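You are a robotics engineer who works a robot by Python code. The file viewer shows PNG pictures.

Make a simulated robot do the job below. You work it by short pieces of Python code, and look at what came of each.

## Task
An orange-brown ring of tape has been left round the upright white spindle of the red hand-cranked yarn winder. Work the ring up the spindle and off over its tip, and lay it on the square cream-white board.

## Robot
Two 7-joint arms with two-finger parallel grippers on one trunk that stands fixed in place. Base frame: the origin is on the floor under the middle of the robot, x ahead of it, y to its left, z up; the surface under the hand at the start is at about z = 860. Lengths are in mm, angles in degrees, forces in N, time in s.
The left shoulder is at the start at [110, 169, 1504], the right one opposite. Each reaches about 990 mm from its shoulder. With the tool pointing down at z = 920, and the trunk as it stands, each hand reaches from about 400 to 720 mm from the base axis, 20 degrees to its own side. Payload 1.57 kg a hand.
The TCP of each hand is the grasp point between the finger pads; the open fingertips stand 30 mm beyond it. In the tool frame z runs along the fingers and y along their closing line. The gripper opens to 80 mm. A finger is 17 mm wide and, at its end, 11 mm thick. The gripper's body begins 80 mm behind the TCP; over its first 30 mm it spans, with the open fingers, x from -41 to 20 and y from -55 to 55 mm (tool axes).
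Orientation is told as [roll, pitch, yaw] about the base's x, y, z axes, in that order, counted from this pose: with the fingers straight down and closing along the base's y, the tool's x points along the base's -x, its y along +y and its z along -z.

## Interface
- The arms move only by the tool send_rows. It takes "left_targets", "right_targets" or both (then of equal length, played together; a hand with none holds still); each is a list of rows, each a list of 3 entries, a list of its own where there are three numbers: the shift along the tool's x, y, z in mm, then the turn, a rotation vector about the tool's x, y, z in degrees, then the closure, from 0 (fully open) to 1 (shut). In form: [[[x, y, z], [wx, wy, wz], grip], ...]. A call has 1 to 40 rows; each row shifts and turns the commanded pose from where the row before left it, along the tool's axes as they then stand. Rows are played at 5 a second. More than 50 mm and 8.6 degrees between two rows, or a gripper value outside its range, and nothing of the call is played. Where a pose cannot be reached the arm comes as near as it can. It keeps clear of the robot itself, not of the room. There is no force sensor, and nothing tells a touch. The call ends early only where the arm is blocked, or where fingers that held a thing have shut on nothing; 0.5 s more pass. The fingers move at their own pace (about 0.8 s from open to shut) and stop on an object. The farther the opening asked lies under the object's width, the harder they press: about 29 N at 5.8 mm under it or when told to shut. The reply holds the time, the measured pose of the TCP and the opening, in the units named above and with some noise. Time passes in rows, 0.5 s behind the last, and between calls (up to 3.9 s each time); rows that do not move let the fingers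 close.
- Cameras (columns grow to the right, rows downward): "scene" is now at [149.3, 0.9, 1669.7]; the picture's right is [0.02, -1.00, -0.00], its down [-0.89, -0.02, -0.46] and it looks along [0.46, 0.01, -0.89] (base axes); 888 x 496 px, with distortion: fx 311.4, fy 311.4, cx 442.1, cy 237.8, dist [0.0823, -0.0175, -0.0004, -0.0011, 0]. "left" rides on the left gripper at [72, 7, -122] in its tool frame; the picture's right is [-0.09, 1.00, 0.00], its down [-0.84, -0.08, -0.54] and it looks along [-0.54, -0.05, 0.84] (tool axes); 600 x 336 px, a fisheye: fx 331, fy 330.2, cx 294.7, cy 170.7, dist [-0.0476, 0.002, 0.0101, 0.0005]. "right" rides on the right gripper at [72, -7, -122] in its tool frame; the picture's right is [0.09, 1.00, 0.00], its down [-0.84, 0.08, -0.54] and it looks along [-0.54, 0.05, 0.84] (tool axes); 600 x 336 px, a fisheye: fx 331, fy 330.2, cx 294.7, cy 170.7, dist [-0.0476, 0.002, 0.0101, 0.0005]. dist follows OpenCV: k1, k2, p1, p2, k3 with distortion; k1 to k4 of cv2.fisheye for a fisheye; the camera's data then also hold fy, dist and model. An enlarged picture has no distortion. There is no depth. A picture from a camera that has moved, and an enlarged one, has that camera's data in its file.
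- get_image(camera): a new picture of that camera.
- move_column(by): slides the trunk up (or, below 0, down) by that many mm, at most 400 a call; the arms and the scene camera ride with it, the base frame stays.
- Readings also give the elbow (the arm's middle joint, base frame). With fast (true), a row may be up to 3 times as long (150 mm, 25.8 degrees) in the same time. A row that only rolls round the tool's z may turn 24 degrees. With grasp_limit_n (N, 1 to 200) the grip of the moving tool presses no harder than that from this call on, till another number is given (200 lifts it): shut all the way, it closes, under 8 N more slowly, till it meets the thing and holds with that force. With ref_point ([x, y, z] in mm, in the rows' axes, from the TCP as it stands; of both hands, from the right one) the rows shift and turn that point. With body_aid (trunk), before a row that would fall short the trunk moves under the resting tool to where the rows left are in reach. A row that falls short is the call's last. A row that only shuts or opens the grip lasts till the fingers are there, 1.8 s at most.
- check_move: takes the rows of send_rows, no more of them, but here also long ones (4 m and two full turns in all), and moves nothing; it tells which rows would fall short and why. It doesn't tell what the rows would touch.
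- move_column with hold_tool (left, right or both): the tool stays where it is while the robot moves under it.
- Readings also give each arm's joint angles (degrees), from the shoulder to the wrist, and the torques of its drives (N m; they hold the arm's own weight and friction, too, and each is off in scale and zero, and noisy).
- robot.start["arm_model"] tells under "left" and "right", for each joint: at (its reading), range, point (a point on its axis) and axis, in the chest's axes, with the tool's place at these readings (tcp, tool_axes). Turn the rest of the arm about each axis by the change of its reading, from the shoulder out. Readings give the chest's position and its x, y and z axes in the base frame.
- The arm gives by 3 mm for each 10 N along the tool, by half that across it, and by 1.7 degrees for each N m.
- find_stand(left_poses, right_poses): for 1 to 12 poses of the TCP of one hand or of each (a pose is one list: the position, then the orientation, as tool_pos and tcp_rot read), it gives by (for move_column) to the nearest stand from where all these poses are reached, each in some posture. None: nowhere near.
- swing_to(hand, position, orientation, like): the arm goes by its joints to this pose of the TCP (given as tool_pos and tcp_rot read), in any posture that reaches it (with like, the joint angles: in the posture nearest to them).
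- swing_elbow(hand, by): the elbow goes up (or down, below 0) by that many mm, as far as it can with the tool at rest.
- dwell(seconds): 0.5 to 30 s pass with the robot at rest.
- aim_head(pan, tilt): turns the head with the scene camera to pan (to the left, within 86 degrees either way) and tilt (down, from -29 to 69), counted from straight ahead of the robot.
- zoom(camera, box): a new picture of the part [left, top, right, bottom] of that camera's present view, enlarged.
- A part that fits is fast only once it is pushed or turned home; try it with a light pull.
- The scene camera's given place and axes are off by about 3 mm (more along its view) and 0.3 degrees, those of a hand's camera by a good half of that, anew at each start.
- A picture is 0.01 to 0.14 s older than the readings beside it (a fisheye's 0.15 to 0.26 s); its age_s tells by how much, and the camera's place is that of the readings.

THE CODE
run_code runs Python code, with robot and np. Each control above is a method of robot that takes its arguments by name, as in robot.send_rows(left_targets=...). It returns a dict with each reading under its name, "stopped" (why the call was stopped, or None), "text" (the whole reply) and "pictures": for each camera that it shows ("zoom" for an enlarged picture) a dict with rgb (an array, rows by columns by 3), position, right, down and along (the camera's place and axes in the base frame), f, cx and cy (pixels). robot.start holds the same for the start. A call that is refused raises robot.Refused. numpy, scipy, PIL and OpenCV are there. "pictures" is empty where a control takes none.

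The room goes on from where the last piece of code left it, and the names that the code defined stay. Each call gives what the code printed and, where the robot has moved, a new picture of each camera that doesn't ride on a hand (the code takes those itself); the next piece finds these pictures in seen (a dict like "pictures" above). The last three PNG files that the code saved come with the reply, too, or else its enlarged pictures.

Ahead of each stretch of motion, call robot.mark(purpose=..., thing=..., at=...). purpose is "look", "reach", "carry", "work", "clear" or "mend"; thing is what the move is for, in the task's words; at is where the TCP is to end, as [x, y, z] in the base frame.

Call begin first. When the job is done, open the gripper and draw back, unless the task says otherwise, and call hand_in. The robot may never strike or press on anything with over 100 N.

Request:
begin()

```text
The code runs in /workdir/runs/start0.
t: 0.0
left_tool_pos: [679.2, 228.9, 1167.5]
left_tcp_rot: [0.0, 0.2, 0.0]
left_gripper_width: 80.0
left_joint angles: [44.1, 30.1, -25.6, 7.2, 0.3, -39.7, 7.3]
left_joint torques: [0.4, 11.48, 0.12, 3.4, 0.0, 0.07, -0.02]
left_elbow: [483.6, 253.5, 1385.4]
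right_tool_pos: [667.0, -268.1, 1204.7]
right_tcp_rot: [0.0, 0.1, 0.0]
right_gripper_width: 80.2
right_joint angles: [53.6, 37.1, -28.0, 1.5, 18.4, -35.8, 6.2]
right_joint torques: [-0.1, 10.98, 3.16, 3.26, -0.03, -0.08, 0.03]
right_elbow: [471.4, -288.4, 1452.1]
trunk travel left (down, up): [-818.0, 72.0]
chest position: [6.1, -0.1, 1418.5]
chest axes: [[1.0, -0.0004, -0.0034], [0.0004, 1.0, 0.0001], [0.0034, -0.0001, 1.0]]
head pan, tilt: [1.0, 62.7]
at 0 s; pictures: scene
```

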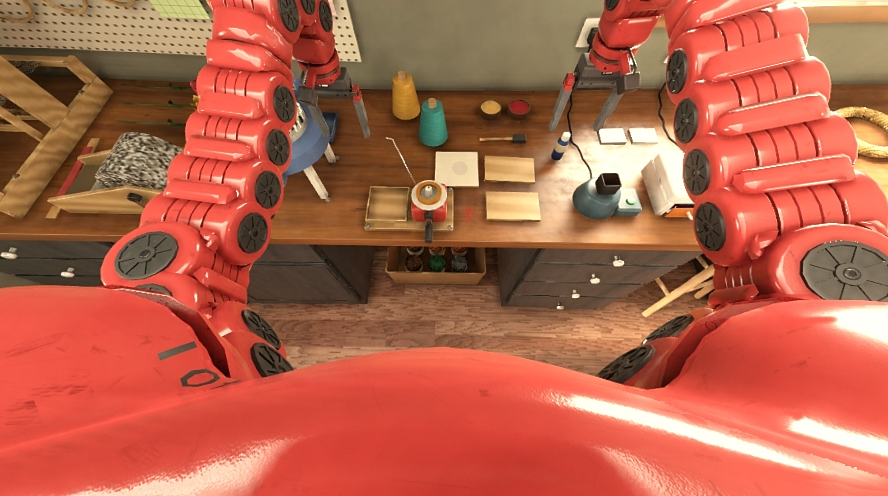

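```python
from PIL import Image
import cv2, json
print({k:v for k,v in robot.start.items() if k not in ('pictures','text')})
z1=robot.zoom(camera='scene',box=[350,120,510,250])
z2=robot.zoom(camera='scene',box=[395,165,465,245])
for z in (z1,z2):
    p=z['pictures']['zoom']; print({k:(v if k!='rgb' else v.shape) for k,v in p.items()})
```

```text
{'stopped': None, 't': 0.0, 'left_tool_pos': [679.2, 228.9, 1167.5], 'left_tcp_rot': [0.0, 0.2, 0.0], 'left_gripper_width': 80.0, 'left_joint angles': [44.1, 30.1, -25.6, 7.2, 0.3, -39.7, 7.3], 'left_joint torques': [0.4, 11.48, 0.12, 3.4, 0.0, 0.07, -0.02], 'left_elbow': [483.6, 253.5, 1385.4], 'right_tool_pos': [667.0, -268.1, 1204.7], 'right_tcp_rot': [0.0, 0.1, 0.0], 'right_gripper_width': 80.2, 'right_joint angles': [53.6, 37.1, -28.0, 1.5, 18.4, -35.8, 6.2], 'right_joint torques': [-0.1, 10.98, 3.16, 3.26, -0.03, -0.08, 0.03], 'right_elbow': [471.4, -288.4, 1452.1], 'trunk travel left (down, up)': [-818.0, 72.0], 'chest position': [6.1, -0.1, 1418.5], 'chest axes': [[1.0, -0.0004, -0.0034], [0.0004, 1.0, 0.0001], [0.0034, -0.0001, 1.0]], 'head pan, tilt': [1.0, 62.7], 'arm_model': {'left': {'at': [44.06, 30.11, -25.61, 7.24, 0.33, -39.67, 7.33], 'range': [[-141.0, 141.0], [-24.0, 37.0], [-36.0, 36.0], [-17.0, 37.0], [-164.0, 164.0], [-39.0, 39.0], [-172.0, 172.0]], 'point': [[104.8, 169.6, 85.9], [162.1, 224.4, -77.3], [258.1, 282.6, -76.4], [479.9, 254.5, -31.9], [529.7, 248.1, -3.6], [669.8, 230.1, -31.3], [670.1, 230.1, -91.3]], 'axis': [[-0.0034, 0.0001, 1.0], [2.0863, -2.1558, 0.0074], [-0.0151, -0.0077, 1.9999], [-0.4989, -3.9687, -0.019], [-0.8646, 0.111, -0.4901], [-0.3825, -2.9755, 0.0007], [-0.0059, 0.001, 1.0]], 'slides': [False, False, False, False, False, False, False], 'tcp': [671.0, 229.9, -246.3], 'tool_axes':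 [[-1.0, -0.0001, -0.0059], [-0.0001, 1.0, -0.001], [0.0059, -0.001, -1.0]]}, 'right': {'at': [53.6, 37.09, -27.96, 1.55, 18.37, -35.83, 6.17], 'range': [[-141.0, 141.0], [-24.0, 37.0], [-36.0, 36.0], [-17.0, 37.0], [-164.0, 164.0], [-39.0, 39.0], [-172.0, 172.0]], 'point': [[104.8, -169.2, 86.0], [158.8, -241.7, -60.5], [240.4, -307.0, -20.9], [462.8, -288.0, 35.3], [517.3, -282.1, 53.0], [657.2, -267.0, 5.3], [657.5, -267.0, -54.7]], 'axis': [[0.0034, -0.0001, -1.0], [-2.4146, -1.7804, -0.0081], [0.4369, -0.5841, -1.8623], [0.0235, -3.815, 1.2021], [0.9466, 0.1022, 0.3058], [0.3216, -2.9827, 0.0014], [0.0055, 0.0001, -1.0]], 'slides': [False, False, False, False, False, False, False], 'tcp': [658.3, -267.0, -209.7], 'tool_axes': [[-1.0, 0.0003, -0.0055], [0.0003, 1.0, 0.0001], [0.0055, 0.0001, -1.0]]}}}
{'position': array([1.4930e+02, 9.0000e-01, 1.6697e+03]), 'right': array([ 1.710e-02, -9.999e-01, -2.000e-04]), 'down': array([-0.8897, -0.0151, -0.4562]), 'along': array([ 0.4562,  0.008 , -0.8899]), 'f': 1207.1, 'cx': 489.8, 'cy': 451.1, 'age_s': 0.052, 'rgb': (498, 888, 3)}
{'position': array([1.4930e+02, 9.0000e-01, 1.6697e+03]), 'right': array([ 1.710e-02, -9.999e-01, -2.000e-04]), 'down': array([-0.8897, -0.0151, -0.4562]), 'along': array([ 0.4562,  0.008 , -0.8899]), 'f': 1947.7, 'cx': 519.2, 'cy': 453.2, 'age_s': 0.052, 'rgb': (498, 888, 3)}
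at 0 s; pictures: 002_zoom.png, 003_zoom.png
```

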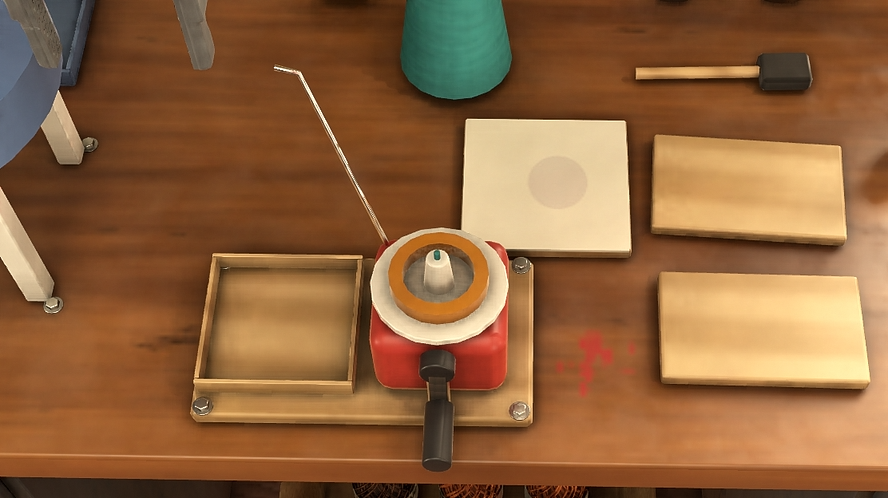

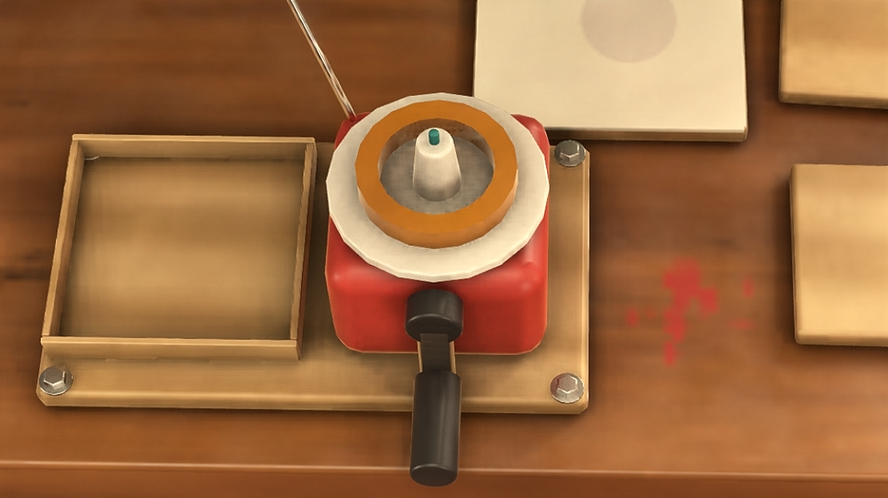

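```python
S0=z2['pictures']['zoom']; S1=z1['pictures']['zoom']
L0=robot.get_image(camera='left')['pictures']['left']
R0=robot.get_image(camera='right')['pictures']['right']
for p in (L0,R0): print({k:(v if k!='rgb' else v.shape) for k,v in p.items()})
Image.fromarray(L0['rgb']).resize((1200,672),Image.LANCZOS).save('L0.png')
Image.fromarray(R0['rgb']).resize((1200,672),Image.LANCZOS).save('R0.png')
z3=robot.zoom(camera='scene',box=[405,178,453,206]); S2=z3['pictures']['zoom']
Image.fromarray(S2['rgb']).save('S2.png'); print({k:(v if k!='rgb' else v.shape) for k,v in S2.items()})
```

```text
{'position': array([ 606.5,  236.9, 1288.9]), 'right': array([9.320e-02, 9.956e-01, 6.000e-04]), 'down': array([ 0.8369, -0.0786,  0.5417]), 'along': array([ 0.5393, -0.05  , -0.8406]), 'f': 331.0, 'cx': 294.7, 'cy': 170.7, 'fy': 330.2, 'dist': array([-0.0476,  0.002 ,  0.0101,  0.0005]), 'model': 'fisheye', 'age_s': 0.169, 'rgb': (336, 600, 3)}
{'position': array([ 595.4, -272.5, 1326.5]), 'right': array([-9.160e-02,  9.958e-01, -1.000e-04]), 'down': array([0.837 , 0.077 , 0.5418]), 'along': array([ 0.5395,  0.0496, -0.8405]), 'f': 331.0, 'cx': 294.7, 'cy': 170.7, 'fy': 330.2, 'dist': array([-0.0476,  0.002 ,  0.0101,  0.0005]), 'model': 'fisheye', 'age_s': 0.246, 'rgb': (336, 600, 3)}
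{'position': array([1.4930e+02, 9.0000e-01, 1.6697e+03]), 'right': array([ 1.710e-02, -9.999e-01, -2.000e-04]), 'down': array([-0.8897, -0.0151, -0.4562]), 'along': array([ 0.4562,  0.008 , -0.8899]), 'f': 4974.1, 'cx': 652.8, 'cy': 978.6, 'age_s': 0.052, 'rgb': (498, 888, 3)}
at 0 s; pictures: L0.png, R0.png, S2.png
```

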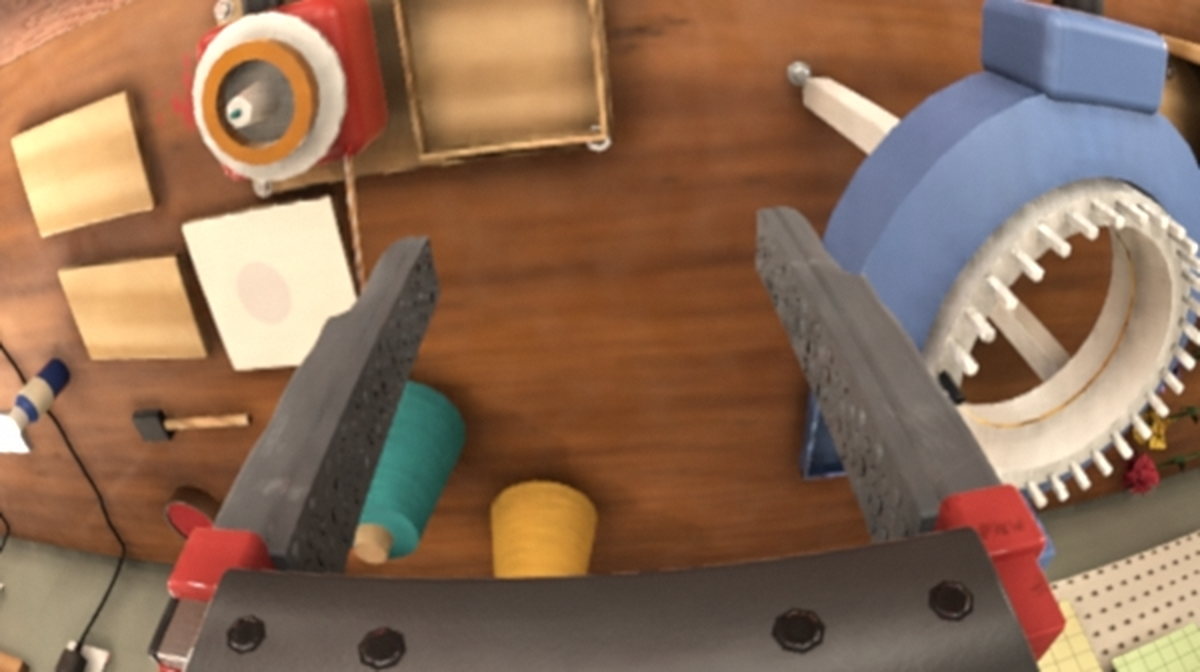

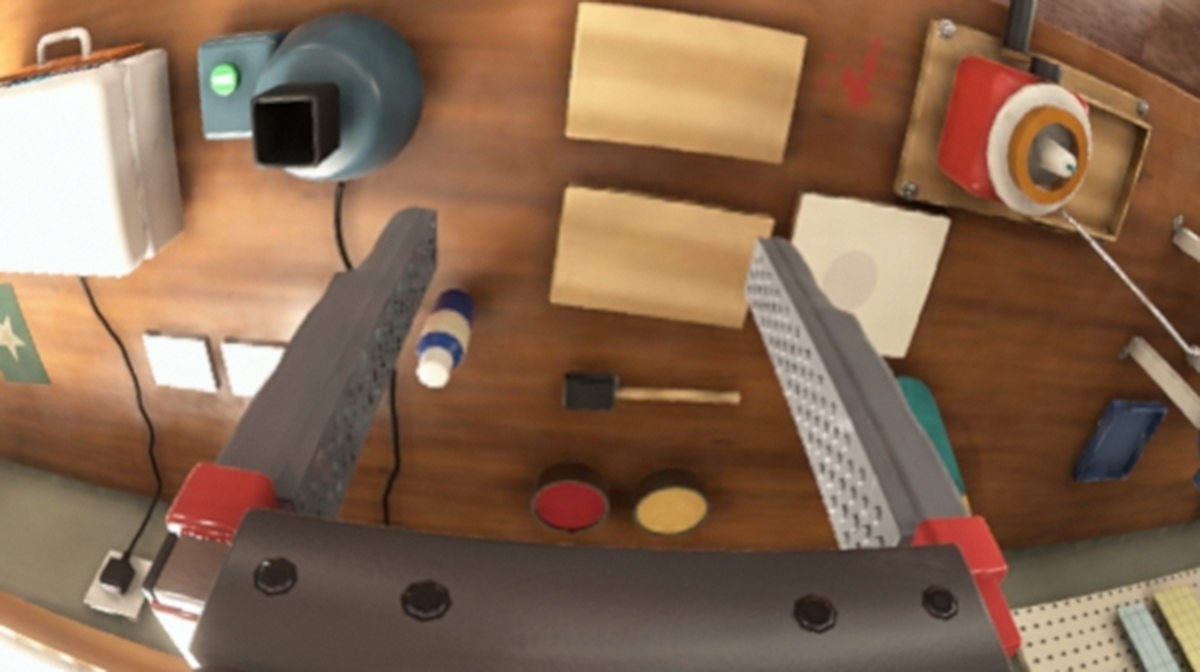

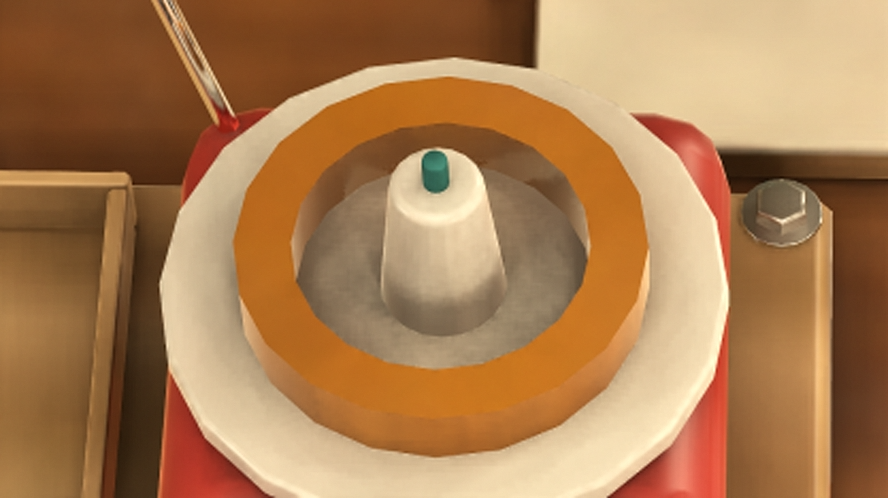

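```python
LZ=robot.zoom(camera='left',box=[70,0,230,100])['pictures']['zoom']
RZ=robot.zoom(camera='right',box=[440,20,600,120])['pictures']['zoom']
for p in (LZ,RZ): print({k:(v if k!='rgb' else v.shape) for k,v in p.items()})
Image.fromarray(LZ['rgb']).resize((1200,672),Image.LANCZOS).save('LZ.png')
Image.fromarray(RZ['rgb']).resize((1200,672),Image.LANCZOS).save('RZ.png')
```

```text
{'position': array([ 606.5,  236.9, 1288.9]), 'right': array([9.320e-02, 9.956e-01, 6.000e-04]), 'down': array([ 0.8369, -0.0786,  0.5417]), 'along': array([ 0.5393, -0.05  , -0.8406]), 'f': 788.1, 'cx': 758.9, 'cy': 676.1, 'age_s': 0.169, 'rgb': (600, 600, 3)}
{'position': array([ 595.4, -272.5, 1326.5]), 'right': array([-9.160e-02,  9.958e-01, -1.000e-04]), 'down': array([0.837 , 0.077 , 0.5418]), 'along': array([ 0.5395,  0.0496, -0.8405]), 'f': 522.8, 'cx': -250.8, 'cy': 554.1, 'age_s': 0.246, 'rgb': (600, 600, 3)}
at 0 s; pictures: LZ.png, RZ.png
```

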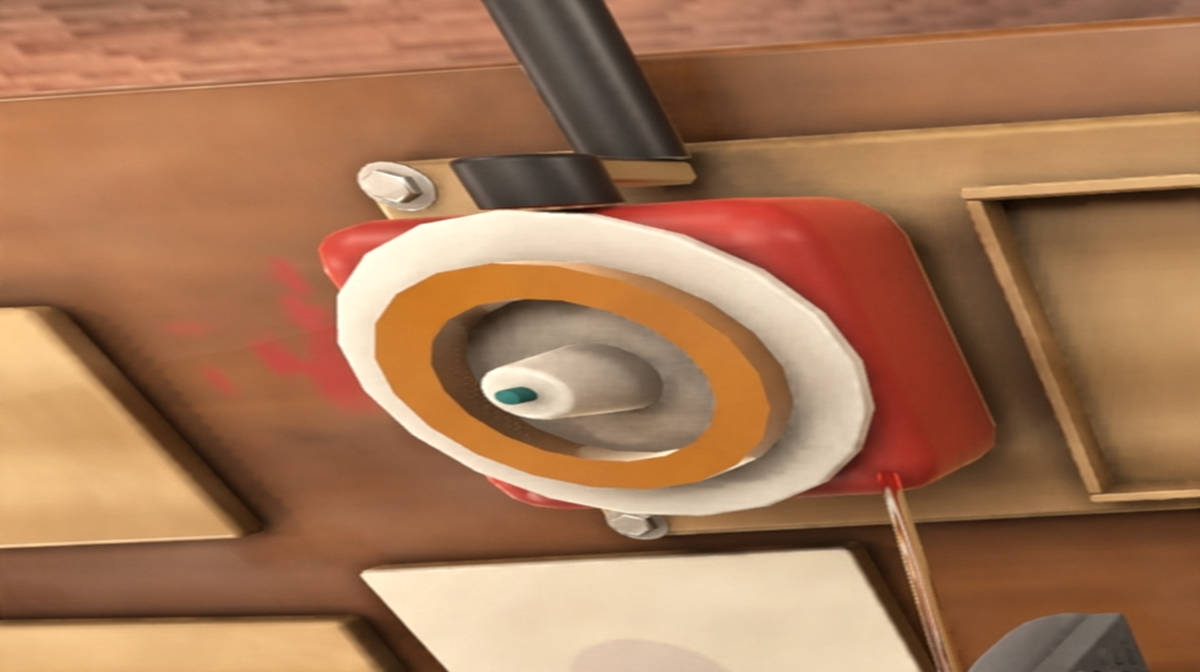

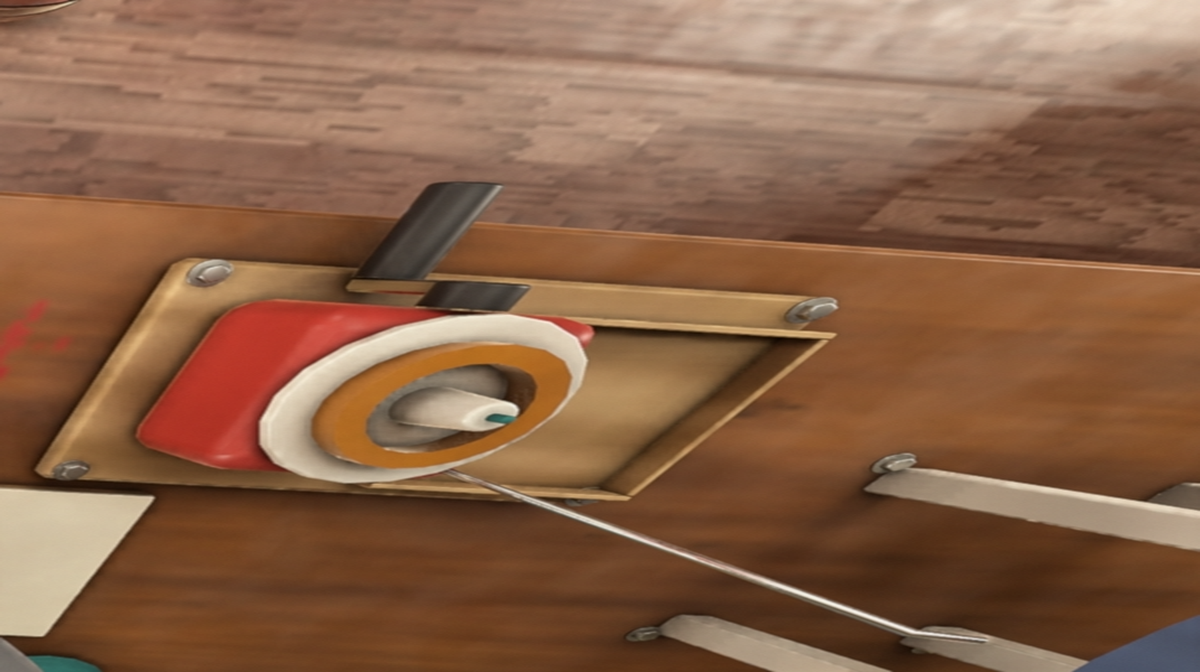

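```python
def ray(p,u,v):
    if p.get('model')=='fisheye':
        K=np.array([[p['f'],0,p['cx']],[0,p['fy'],p['cy']],[0,0,1]])
        x,y=cv2.fisheye.undistortPoints(np.array([[[u,v]]],float),K,np.array(p['dist']))[0,0]
    elif 'dist' in p:
        K=np.array([[p['f'],0,p['cx']],[0,p.get('fy',p['f']),p['cy']],[0,0,1]])
        x,y=cv2.undistortPoints(np.array([[[u,v]]],float),K,np.array(p['dist']))[0,0]
    else: x,y=(u-p['cx'])/p['f'],(v-p['cy'])/p['f']
    d=np.array(p['along'])+x*np.array(p['right'])+y*np.array(p['down'])
    return np.array(p['position'],float),d/np.linalg.norm(d)
def proj(p,X):
    X=np.atleast_2d(X)-p['position']
    c=np.stack([X@p['right'],X@p['down'],X@p['along']],1)
    if p.get('model')=='fisheye':
        K=np.array([[p['f'],0,p['cx']],[0,p['fy'],p['cy']],[0,0,1]])
        return cv2.fisheye.distortPoints((c[:,:2]/c[:,2:])[None].copy(),K,np.array(p['dist']))[0]
    if 'dist' in p:
        K=np.array([[p['f'],0,p['cx']],[0,p.get('fy',p['f']),p['cy']],[0,0,1]])
        return cv2.projectPoints(c,np.zeros(3),np.zeros(3),K,np.array(p['dist']))[0][:,0]
    return c[:,:2]/c[:,2:]*p['f']+[p['cx'],p['cy']]
def tri(*obs):
    A=np.zeros((3,3));b=np.zeros(3);rs=[]
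    for p,u,v in obs:
        o,d=ray(p,u,v);M=np.eye(3)-np.outer(d,d);A+=M;b+=M@o;rs.append((o,M))
    X=np.linalg.solve(A,b)
    return X.round(1),[round(float(np.linalg.norm(M@(X-o))),1) for o,M in rs]
def onz(p,u,v,z):
    o,d=ray(p,u,v);return (o+d*(z-o[2])/d[2]).round(1)
np.set_printoptions(suppress=True)
k=600/672
print('tip',tri((S2,434,157),(LZ,509/2,397*k),(RZ,509/2,419*k)))
print('white top',tri((S2,436,185),(LZ,526/2,393*k),(RZ,493/2,416*k)))
print('bolt far right',tri((S2,781,205),(LZ,630/2,524*k),(RZ,72/2,469*k)))
print('bolt near right',tri((S0,567,386),(LZ,387/2,186*k),(RZ,211/2,271*k)))
print('guide bend',tri((S1,299,73),(RZ,918/2,633*k)))
print('guide end',tri((S1,275,68),(RZ,987/2,640*k)))
print('guide foot',tri((S2,227,122),(LZ,890/2,485*k)))
print('board far left',tri((S1,466,119),(R0,904/2,357/2)))
print('board far right',tri((S1,627,121),(L0,235/2,369/2)))
print('board near right',tri((S1,632,251),(L0,182/2,226/2),(R0,803/2,194/2),(LZ,362/2,572*k)))
print('board near left',tri((L0,330/2,197/2),(R0,949/2,217/2),(LZ,845/2,549*k),(RZ,155/2,496*k)))
print('teal top',tri((L0,371/2,543/2),(robot.start['pictures']['scene'],432,102)))
LZ2=robot.zoom(camera='left',box=[93,3,178,93])['pictures']['zoom']
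RZ2=robot.zoom(camera='right',box=[490,38,550,110])['pictures']['zoom']
Image.fromarray(LZ2['rgb']).resize((1200,1200),Image.LANCZOS).save('LZ.png')
Image.fromarray(RZ2['rgb']).resize((1200,1200),Image.LANCZOS).save('RZ.png')
```

```text
tip (array([648.2,  49.1, 990.5]), [4.0, 4.1, 0.7])
white top (array([647.9,  49. , 984. ]), [3.6, 3.8, 1.0])
bolt far right (array([719.3, -11.3, 880.5]), [3.8, 3.6, 0.5])
bolt near right (array([586. , -11. , 880.5]), [3.8, 4.4, 0.8])
guide bend (array([ 721. ,  134.2, 1086.3]), [0.1, 0.1])
guide end (array([ 720.8,  149.1, 1090.6]), [0.1, 0.1])
guide foot (array([692.9,  88.9, 940.8]), [2.7, 2.7])
board far left (array([870.9,  33.8, 882.7]), [0.2, 0.2])
board far right (array([ 880.4, -104.3,  867.4]), [3.4, 3.4])
board near right (array([738.3, -99.6, 872.2]), [5.5, 2.7, 2.6, 3.4])
board near left (array([738.1,  40.1, 870.6]), [1.6, 1.1, 1.2, 2.3])
teal top (array([954.8,  45.5, 998.6]), [3.0, 3.0])
at 0 s; pictures: LZ.png, RZ.png
```

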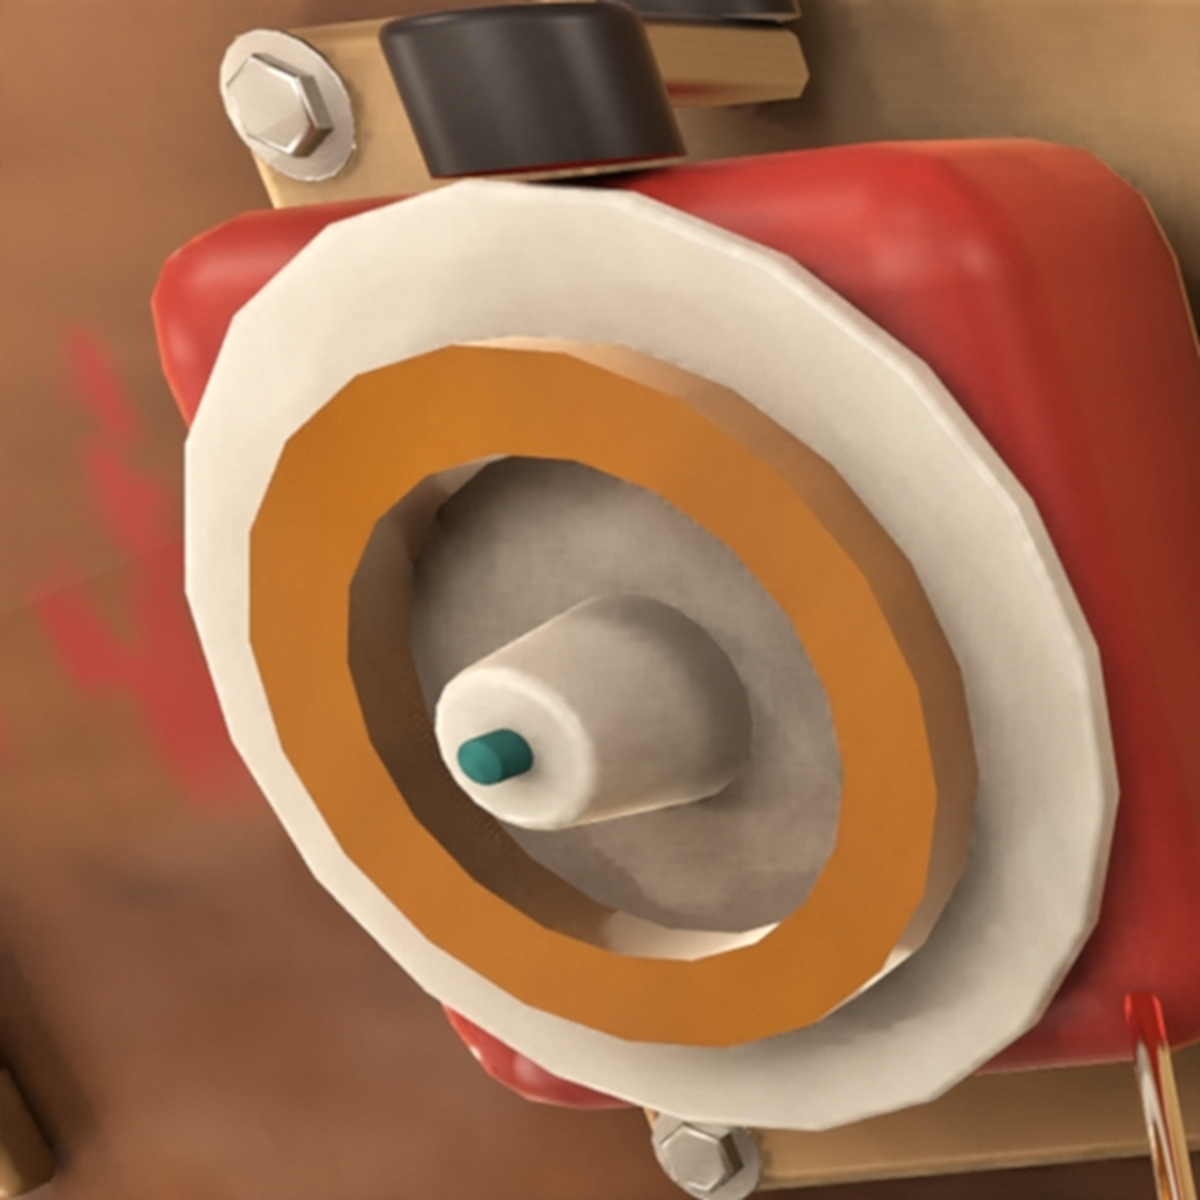

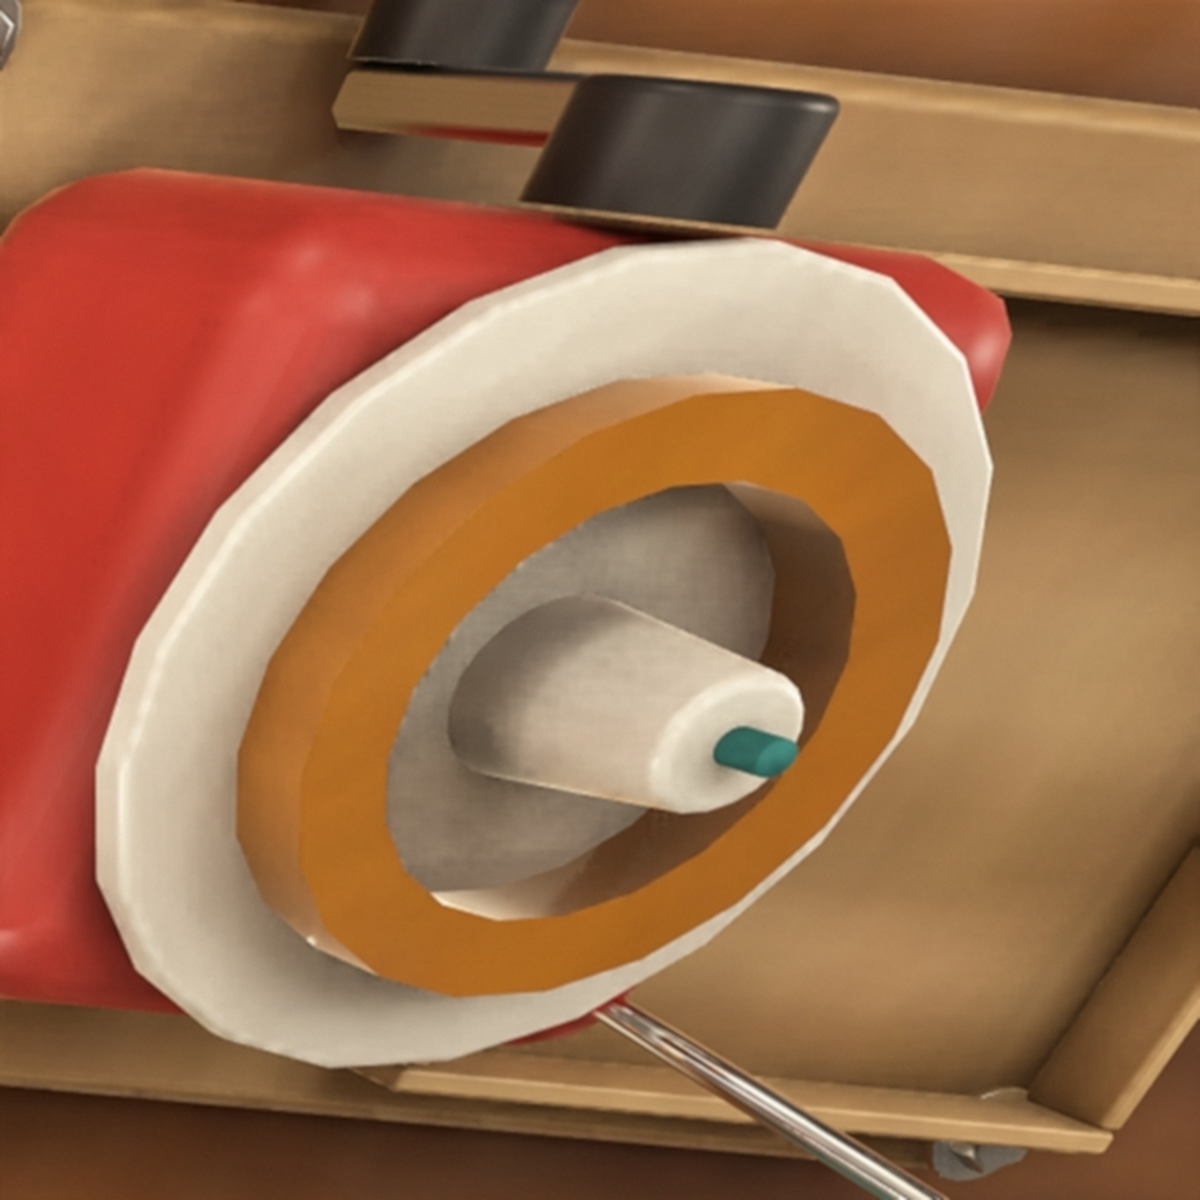

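```python
from scipy.optimize import least_squares
def fitc(obs,x0):
    def res(x):
        r=[]
        for p,pts in obs:
            for u,v in pts:
                o,d=ray(p,u,v);X=o+d*(x[2]-o[2])/d[2]
                r.append(np.hypot(X[0]-x[0],X[1]-x[1])-x[3])
        return r
    s=least_squares(res,x0);return s.x.round(1),round(float(np.std(s.fun)),2)
h=lambda a:[(u/2-.25,v/2-.25) for u,v in a]
Lo=h([(455,346),(357,375),(286,441),(251,530),(250,638),(283,750),(345,857),(428,942),(526,1005),(626,1041),(730,1046),(820,1019),(885,966),(925,890),(937,795),(918,690),(868,579),(568,353)])
Li=h([(510,455),(430,474),(378,519),(351,585),(349,660),(371,740),(413,818),(474,884),(545,930),(620,955),(692,961),(757,941),(808,900),(837,843),(843,770),(828,690),(578,461)])
Ld=h([(462,181),(328,226),(233,317),(186,442),(186,588),(235,742),(318,880),(636,199),(785,262),(912,370),(1018,505),(1083,650),(1105,792),(1087,920)])
Ro=h([(800,388),(880,414),(932,469),(952,548),(940,641),(897,738),(831,828),(740,905),(645,959),(547,990),(455,995),(375,972),(322,922),(300,847),(310,760),(707,391),(614,421)])
Ri=h([(790,499),(840,535),(856,594),(849,659),(724,482),(655,492),(585,524),(520,565),(415,690),(388,765),(386,820),(403,868),(442,904),(498,920),(563,917),(635,892)])
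Rd=h([(775,239),(893,278),(964,356),(992,466),(974,594),(915,724),(620,250),(478,305),(348,392),(238,508),(160,636),(122,763),(123,878),(162,973)])
So=[(447,77),(386,82),(327,103),(280,139),(247,187),(234,241),(240,297),(268,348),(311,389),(370,414),(435,421),(502,413),(562,388),(610,350),(641,299),(650,244),(640,190),(610,142),(565,105),(508,83)]
Si=[(445,124),(401,128),(357,145),(322,172),(299,207),(291,245),(297,285),(317,320),(350,349),(391,365),(437,370),(484,363),(527,346),(562,318),(583,283),(590,243),(582,205),(561,171),(530,146),(489,129)]
Sd=[(455,57),(367,64),(287,93),(220,143),(176,209),(160,286),(170,365),(207,436),(539,69),(617,103),(679,155),(718,222),(728,298),(712,375),(670,445)]
for n,a,b,c in (('outer',Lo,Ro,So),('inner',Li,Ri,Si),('disc',Ld,Rd,Sd)):
    print(n,'LR',fitc([(LZ2,a),(RZ2,b)],[648,49,960,30]),'all',fitc([(LZ2,a),(RZ2,b),(S2,c)],[648,49,960,30]),'RS',fitc([(RZ2,b),(S2,c)],[648,49,960,30]))
print(tri((LZ2,479/2,760/2),(RZ2,778/2,757/2)))
Lb=h([(736,388),(835,465),(910,560),(960,667),(979,778),(966,875),(632,345)]);Rb=h([(617,380),(518,415),(412,487),(328,567),(266,665),(237,755),(237,838),(264,902)])
print('bottom',fitc([(LZ2,Lb),(RZ2,Rb)],[648,49,950,30]))
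```

```text
outer LR (array([647.5,  51.3, 965. ,  36. ]), 1.35) all (array([648.6,  49.2, 966.6,  35.9]), 2.44) RS (array([648.1,  45.9, 970.7,  35.6]), 0.51)
inner LR (array([647.7,  51.2, 965. ,  25.8]), 1.41) all (array([648.7,  49.1, 966.7,  25.7]), 2.34) RS (array([648.4,  46.2, 970.4,  25.5]), 0.38)
disc LR (array([647.1,  51.3, 951.6,  50.1]), 1.25) all (array([648.8,  49.5, 953.2,  50.7]), 2.47) RS (array([648.1,  45.9, 958.1,  49.4]), 0.65)
(array([647.3,  51.2, 988.9]), [1.8, 1.8])
bottom (array([647.8,  51.6, 955.7,  37.7]), 1.11)
at 0 s; pictures: none, as the robot has not moved
```

```python
for hand in ('right','left'):
  for yaw in (0,20,-20,40):
    for bx in (808,795):
        poses=[[648,49,1060,0,0,yaw],[648,49,985,0,0,yaw],[bx,-32,960,0,0,yaw],[bx,-32,902,0,0,yaw]]
        try:
            r=robot.find_stand(**{hand+'_poses':poses}); print(hand,yaw,bx,r['text'])
        except Exception as e: print(hand,yaw,e)
g=robot.zoom(camera='scene',box=[530,10,680,140])
```

```text
right 0 808 by: None
right 0 795 by: None
right 20 808 by: None
right 20 795 by: None
right -20 808 by: None
right -20 795 by: None
right 40 808 by: None
right 40 795 by: None
left 0 808 by: None
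left 0 795 by: None
left 20 808 by: None
left 20 795 by: None
left -20 808 by: None
left -20 795 by: None
left 40 808 by: None
left 40 795 by: None
at 0 s; pictures: scene, 027_zoom.png
```

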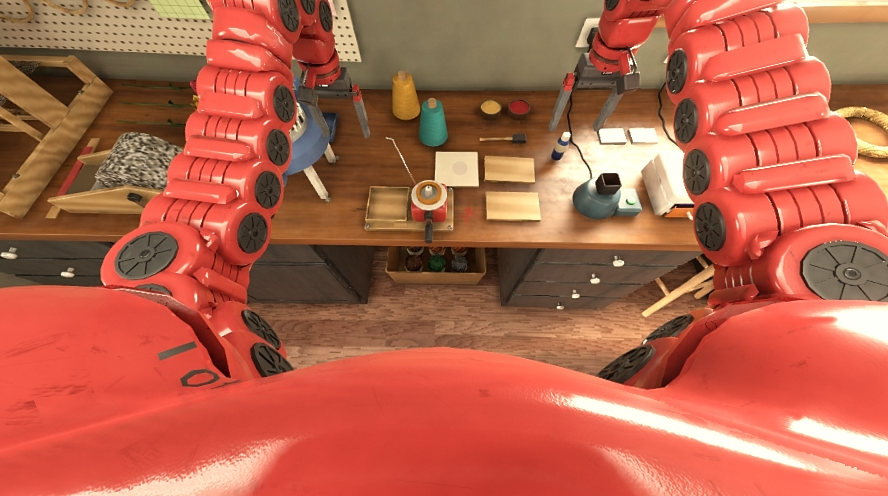

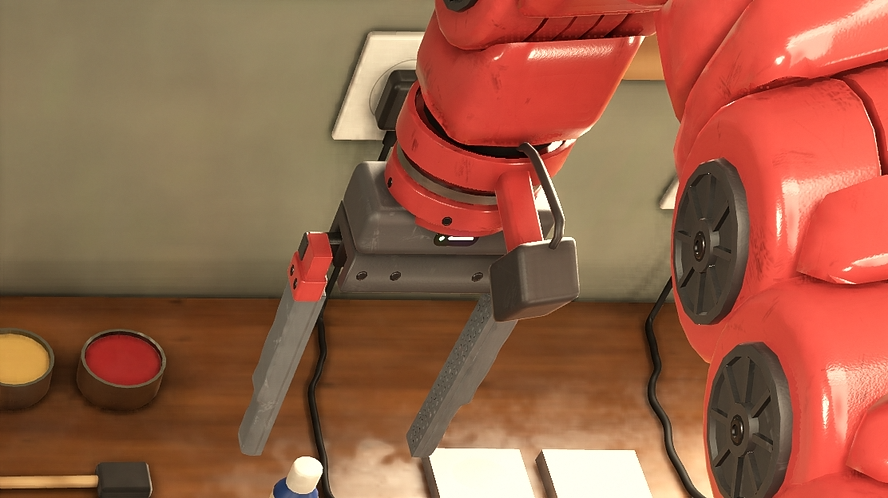

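```python
for hand in ('right','left'):
  for pitch in (-10,-20,-30,-40):
    for yaw in ((0,20) if hand=='right' else (0,-20)):
        s,c=np.sin(np.radians(-pitch)),np.cos(np.radians(pitch))
        poses=[[648-25*s,49,1050,0,pitch,yaw],[648-25*s,49,959+25*c,0,pitch,yaw],[805-25*s,-32,960,0,pitch,yaw],[805-25*s,-32,877+25*c,0,pitch,yaw]]
        try:
            r=robot.find_stand(**{hand+'_poses':poses}); print(hand,pitch,yaw,r['text'])
        except Exception as e: print(hand,yaw,e)
```

```text
right -10 0 by: None
right -10 20 by: None
right -20 0 by: None
right -20 20 by: None
right -30 0 by: -100.0
right -30 20 by: -100.0
right -40 0 by: -200.0
right -40 20 by: -200.0
left -10 0 by: None
left -10 -20 by: None
left -20 0 by: None
left -20 -20 by: None
left -30 0 by: -100.0
left -30 -20 by: -100.0
left -40 0 by: -200.0
left -40 -20 by: -200.0
at 0 s; pictures: scene
```

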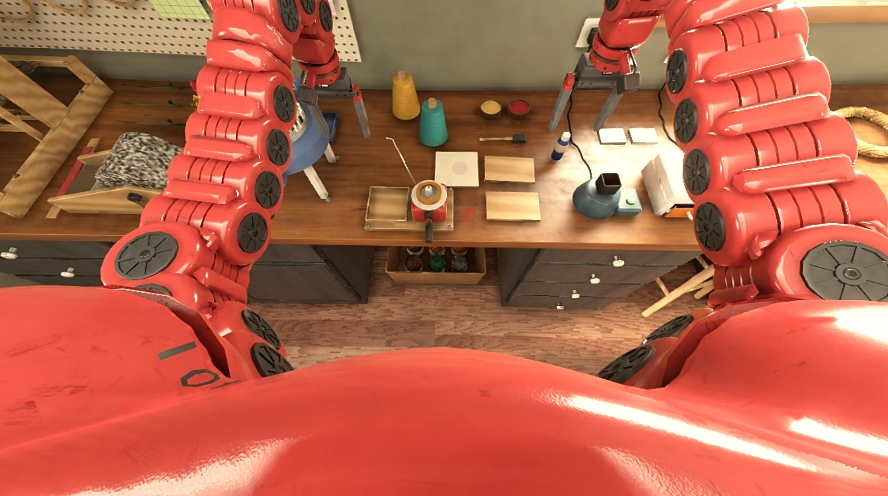

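```python
from scipy.spatial.transform import Rotation as Rot, Slerp
R00=np.diag([-1.,1,-1])
def Rm(r,p,y): return Rot.from_euler('xyz',[r,p,y],degrees=True).as_matrix()@R00
def rows_from(p,R,way):
    rows=[];p=np.array(p,float)
    for q,Q,g in way:
        q=np.array(q,float)
        rows.append([(R.T@(q-p)).tolist(),Rot.from_matrix(R.T@Q).as_rotvec(degrees=True).tolist(),float(g)])
        p,R=q,Q
    return rows
p0=np.array(robot.start['right_tool_pos']);Rs=Rm(*robot.start['right_tcp_rot'])
for pitch in (-25,-30,-35,-40):
  for yaw in (20,):
    for bx,by in ((805,-32),(792,-40)):
        Q=Rm(0,pitch,yaw);off=-25*Q[:,2]
        way=[(np.array(c)+off,Q,0) for c in ([648,49,1040],[648,49,960],[648,49,1020],[bx,by,990],[bx,by,877])]
        r=robot.check_move(right_targets=rows_from(p0,Rs,way));print(pitch,yaw,bx,r['text'],'\n')
SC=robot.start['pictures']['scene']
KZ=robot.zoom(camera='scene',box=[250,70,420,210])['pictures']['zoom']
```

```text
-25 20 805 right hand would fall short: row 1, 2, 3, 4, 5 (row 1: joint 3, 6 at its end (1 is at the shoulder); short by 269.0 mm and 25.0 degrees; the last pose is in reach with the trunk moved by -100.0 mm; with body_aid the robot looks for a place from which the rows are in reach) 

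-25 20 792 right hand would fall short: row 1, 2, 3, 4, 5 (row 1: joint 3, 6 at its end (1 is at the shoulder); short by 269.0 mm and 25.0 degrees; the last pose is in reach with the trunk moved by -50.0 mm; with body_aid the robot looks for a place from which the rows are in reach) 

-30 20 805 right hand would fall short: row 1, 2, 3, 4, 5 (row 1: joint 3, 6 at its end (1 is at the shoulder); short by 278.0 mm and 29.0 degrees; the last pose is in reach with the trunk moved by -50.0 mm; with body_aid the robot looks for a place from which the rows are in reach) 

-30 20 792 right hand would fall short: row 1, 2, 3, 4 (row 1: joint 3, 6 at its end (1 is at the shoulder); short by 278.0 mm and 29.0 degrees; another posture of the arm reaches the last pose; with body_aid the robot looks for a place from which the rows are in reach) 

-35 20 805 right hand would fall short: row 1, 2, 3, 4 (row 1: joint 3, 6 at its end (1 is at the shoulder); short by 286.0 mm and 34.0 degrees; another posture of the arm reaches the last pose; with body_aid the robot looks for a place from which the rows are in reach) 

-35 20 792 right hand would fall short: row 1, 2, 3, 4 (row 1: joint 3, 6 at its end (1 is at the shoulder); short by 286.0 mm and 34.0 degrees; another posture of the arm reaches the last pose; with body_aid the robot looks for a place from which the rows are in reach) 

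-40 20 805 right hand would fall short: row 1, 2, 3, 4 (row 1: joint 3, 6 at its end (1 is at the shoulder); short by 291.0 mm and 38.0 degrees; another posture of the arm reaches the last pose; with body_aid the robot looks for a place from which the rows are in reach) 

-40 20 792 right hand would fall short: row 1, 2, 3, 4 (row 1: joint 3, 6 at its end (1 is at the shoulder); short by 291.0 mm and 38.0 degrees; another posture of the arm reaches the last pose; with body_aid the robot looks for a place from which the rows are in reach)
at 0 s; pictures: scene, 054_zoom.png
```

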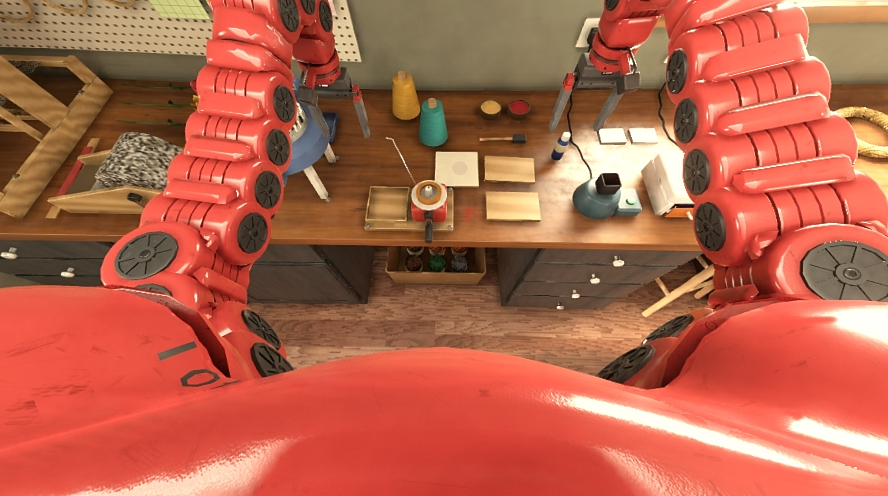

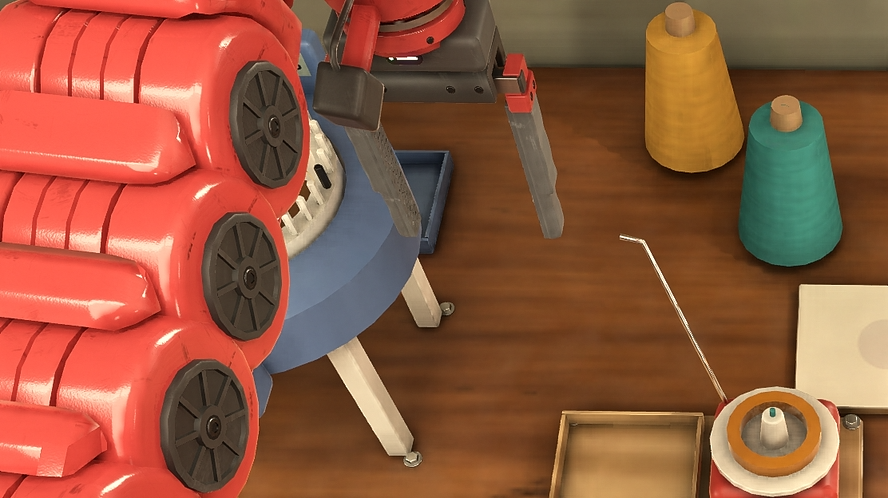

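```python
AM=robot.start['arm_model'];CP=np.array(robot.start['chest position']);CA=np.array(robot.start['chest axes']).T
def fk(hand,q,dz=0,pts=False):
    m=AM[hand];R=np.eye(3);t=np.zeros(3);P=[]
    dq=np.radians(np.array(q)-m['at'])
    Rs_=Rot.from_rotvec(np.array(m['axis'])*dq[:,None]).as_matrix()
    for i in range(7):
        a=np.array(m['point'][i]);P.append(CA@(R@a+t)+CP+[0,0,dz])
        t=t+R@(a-Rs_[i]@a);R=R@Rs_[i]
    p=CA@(R@np.array(m['tcp'])+t)+CP+[0,0,dz];Q=CA@R@np.array(m['tool_axes']).T
    return (p,Q,np.array(P)) if pts else (p,Q)
def ik(hand,p,Q,q0,dz=0,w=0.02,mid=False):
    rg=np.array(AM[hand]['range']);q0=np.clip(q0,rg[:,0]+.01,rg[:,1]-.01);c=rg.mean(1);hw=(rg[:,1]-rg[:,0])/2
    def res(q):
        a,A=fk(hand,q,dz)
        return np.r_[a-p,3*Rot.from_matrix(A@Q.T).as_rotvec(degrees=True),(((q-c)/hw)**3*1.0 if mid else w*(q-q0))]
    s=least_squares(res,q0,bounds=(rg[:,0],rg[:,1]),max_nfev=60)
    return s.x,float(np.linalg.norm(s.fun[:6]))
rng=np.random.default_rng(0)
def sols(hand,p,Q,dz,n=20):
    rg=np.array(AM[hand]['range']);out=[]
    for i in range(n):
        q,e=ik(hand,p,Q,AM[hand]['at'] if i==0 else rng.uniform(rg[:,0],rg[:,1]),dz,mid=True)
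        if e<1 and not any(np.abs(q-o).max()<8 for o in out): out.append(q)
    return out
for hand,yaw in (('right',20),('left',0)):
  for dz in (0,-100):
    Q=Rm(0,-32,yaw)
    for c in ([648,49,1020],[648,49,960],[800,-35,877]):
        print(hand,dz,c)
        for q in sols(hand,np.array(c)-25*Q[:,2],Q,dz): print('   ',q.round(0),fk(hand,q,dz,True)[2][3].round(0))
```

```text
right 0 [648, 49, 1020]
    [ 15.  33. -36. -13. -33.  -6.  68.] [ 432.   -3. 1396.]
    [ 16.   8. -27.  14. 138.  20. 169.] [ 354.  -18. 1133.]
    [ -80.   17.   33.   -5. -117.   11.  141.] [ 336.   49. 1238.]
    [  1.  11. -28.  27. -47. -35. -31.] [ 344.   45. 1165.]
    [-42.  12.  28.  25.  45. -35.  26.] [ 397. -131. 1168.]
    [-50.  32.  30. -11.  26.  -7. -52.] [ 443.  -39. 1396.]
right 0 [648, 49, 960]
    [-27.  29.   3. -14. -23.  -0.  24.] [ 490.   28. 1356.]
    [-56.  27.  32.  -9.  53. -10. -68.] [ 425.  -24. 1330.]
    [-43.  10.  25.  24.  38. -31.  22.] [ 379. -122. 1139.]
    [ 23.   4. -27.  11. 130.  14. 172.] [ 339.  -35. 1123.]
    [-65.  24.  23. -10. -97.   4. 105.] [ 385.   81. 1278.]
    [  2.   9. -25.  25. -39. -32. -27.] [ 334.   25. 1134.]
right 0 [800, -35, 877]
right -100 [648, 49, 1020]
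    [ -71.   13.   36.    7. -129.   21.  172.] [ 360.  -26. 1124.]
    [ 12.  13. -27.  16. 142.  27. 171.] [ 398.  -10. 1075.]
    [-43.  16.  32.  26.  57. -39.  27.] [ 420. -130. 1129.]
    [  3.  16. -34.  27. -63. -39. -33.] [ 361.   61. 1135.]
right -100 [648, 49, 960]
    [  4.  36. -24. -15.   2.  -4.  24.] [ 462.    2. 1350.]
    [ -0.  13. -29.  28. -53. -37. -33.] [ 353.   55. 1088.]
    [ -82.   21.   36.   -6. -126.   11.  139.] [ 338.   55. 1182.]
    [-41.  14.  29.  26.  50. -37.  27.] [ 408. -133. 1090.]
    [-55.  34.  21. -17. -89.  -1.  79.] [ 424.   49. 1326.]
    [ -82.   16.   36.   -2. -122.   14.  150.] [ 334.   33. 1143.]
    [-34.  35.  20. -16.  29.  -3. -55.] [ 479.  -65. 1342.]
right -100 [800, -35, 877]
    [ 18.  24. -18.   2.  -8. -18.  -4.] [ 518. -131. 1181.]
    [-23.  23.  13.   6.  22. -21. -25.] [ 498.  -91. 1156.]
    [  20.   23.  -15.   -8.  155.    3. -170.] [ 517. -159. 1158.]
    [ -16.   25.    3.   -9. -137.    3.  130.] [ 511.  -47. 1178.]
left 0 [648, 49, 1020]
    [ -64.   26.   28.  -13. -104.    1.  116.] [ 396.  -44. 1335.]
    [-33.  10.  30.  29.  48. -37.  47.] [ 396.  187. 1176.]
    [ 102.  -21.  -29.    2.   14.   13. -159.] [ 343.  114. 1196.]
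    [ 34.  29. -28. -15.  85.   5. -67.] [ 490.  171. 1368.]
    [-37.  32.  20. -12.  -6.  -5.   3.] [ 466.   47. 1407.]
    [  2.  11. -29.  30. -61. -36. -27.] [ 358.  -36. 1171.]
    [-55.  28.  23. -14. -88.  -1.  97.] [ 421.  -37. 1362.]
    [ -47.    7.   27.   14. -143.   20. -158.] [ 368.  122. 1134.]
left 0 [648, 49, 960]
    [ -52.    5.   26.   11. -140.   15. -159.] [ 347.  115. 1116.]
    [-35.   8.  28.  27.  38. -34.  43.] [ 378.  175. 1141.]
    [  -0.    8.   -9.   17.  160.   20. -172.] [ 360.   76. 1063.]
    [  50.   14.  -31.   -7.   81.   12. -103.] [ 444.  218. 1210.]
    [  4.   8. -26.  28. -51. -33. -22.] [ 344.  -18. 1136.]
    [ 103.  -21.  -27.    7.   13.    7. -160.] [ 339.   98. 1198.]
left 0 [800, -35, 877]
left -100 [648, 49, 1020]
    [-37.  37.  13. -17. -57.  -6.  62.] [ 437.   14. 1392.]
    [  2.  16. -33.  30. -76. -39. -31.] [ 378.  -50. 1143.]
    [ -43.   13.   27.   16. -147.   27. -161.] [ 409.  108. 1080.]
left -100 [648, 49, 960]
    [ 19.  35. -35. -14. -32.  -8.  80.] [ 423.   29. 1327.]
    [-43.  33.  17. -15. -62.  -4.  67.] [ 444.   -7. 1330.]
    [-32.  13.  32.  29.  54. -39.  48.] [ 408.  191. 1102.]
    [ 104.  -22.  -29.    0.    9.   15. -160.] [ 348.  113. 1112.]
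    [ -45.    9.   27.   15. -145.   23. -158.] [ 384.  119. 1049.]
left -100 [800, -35, 877]
at 0 s; pictures: none, as the robot has not moved
```

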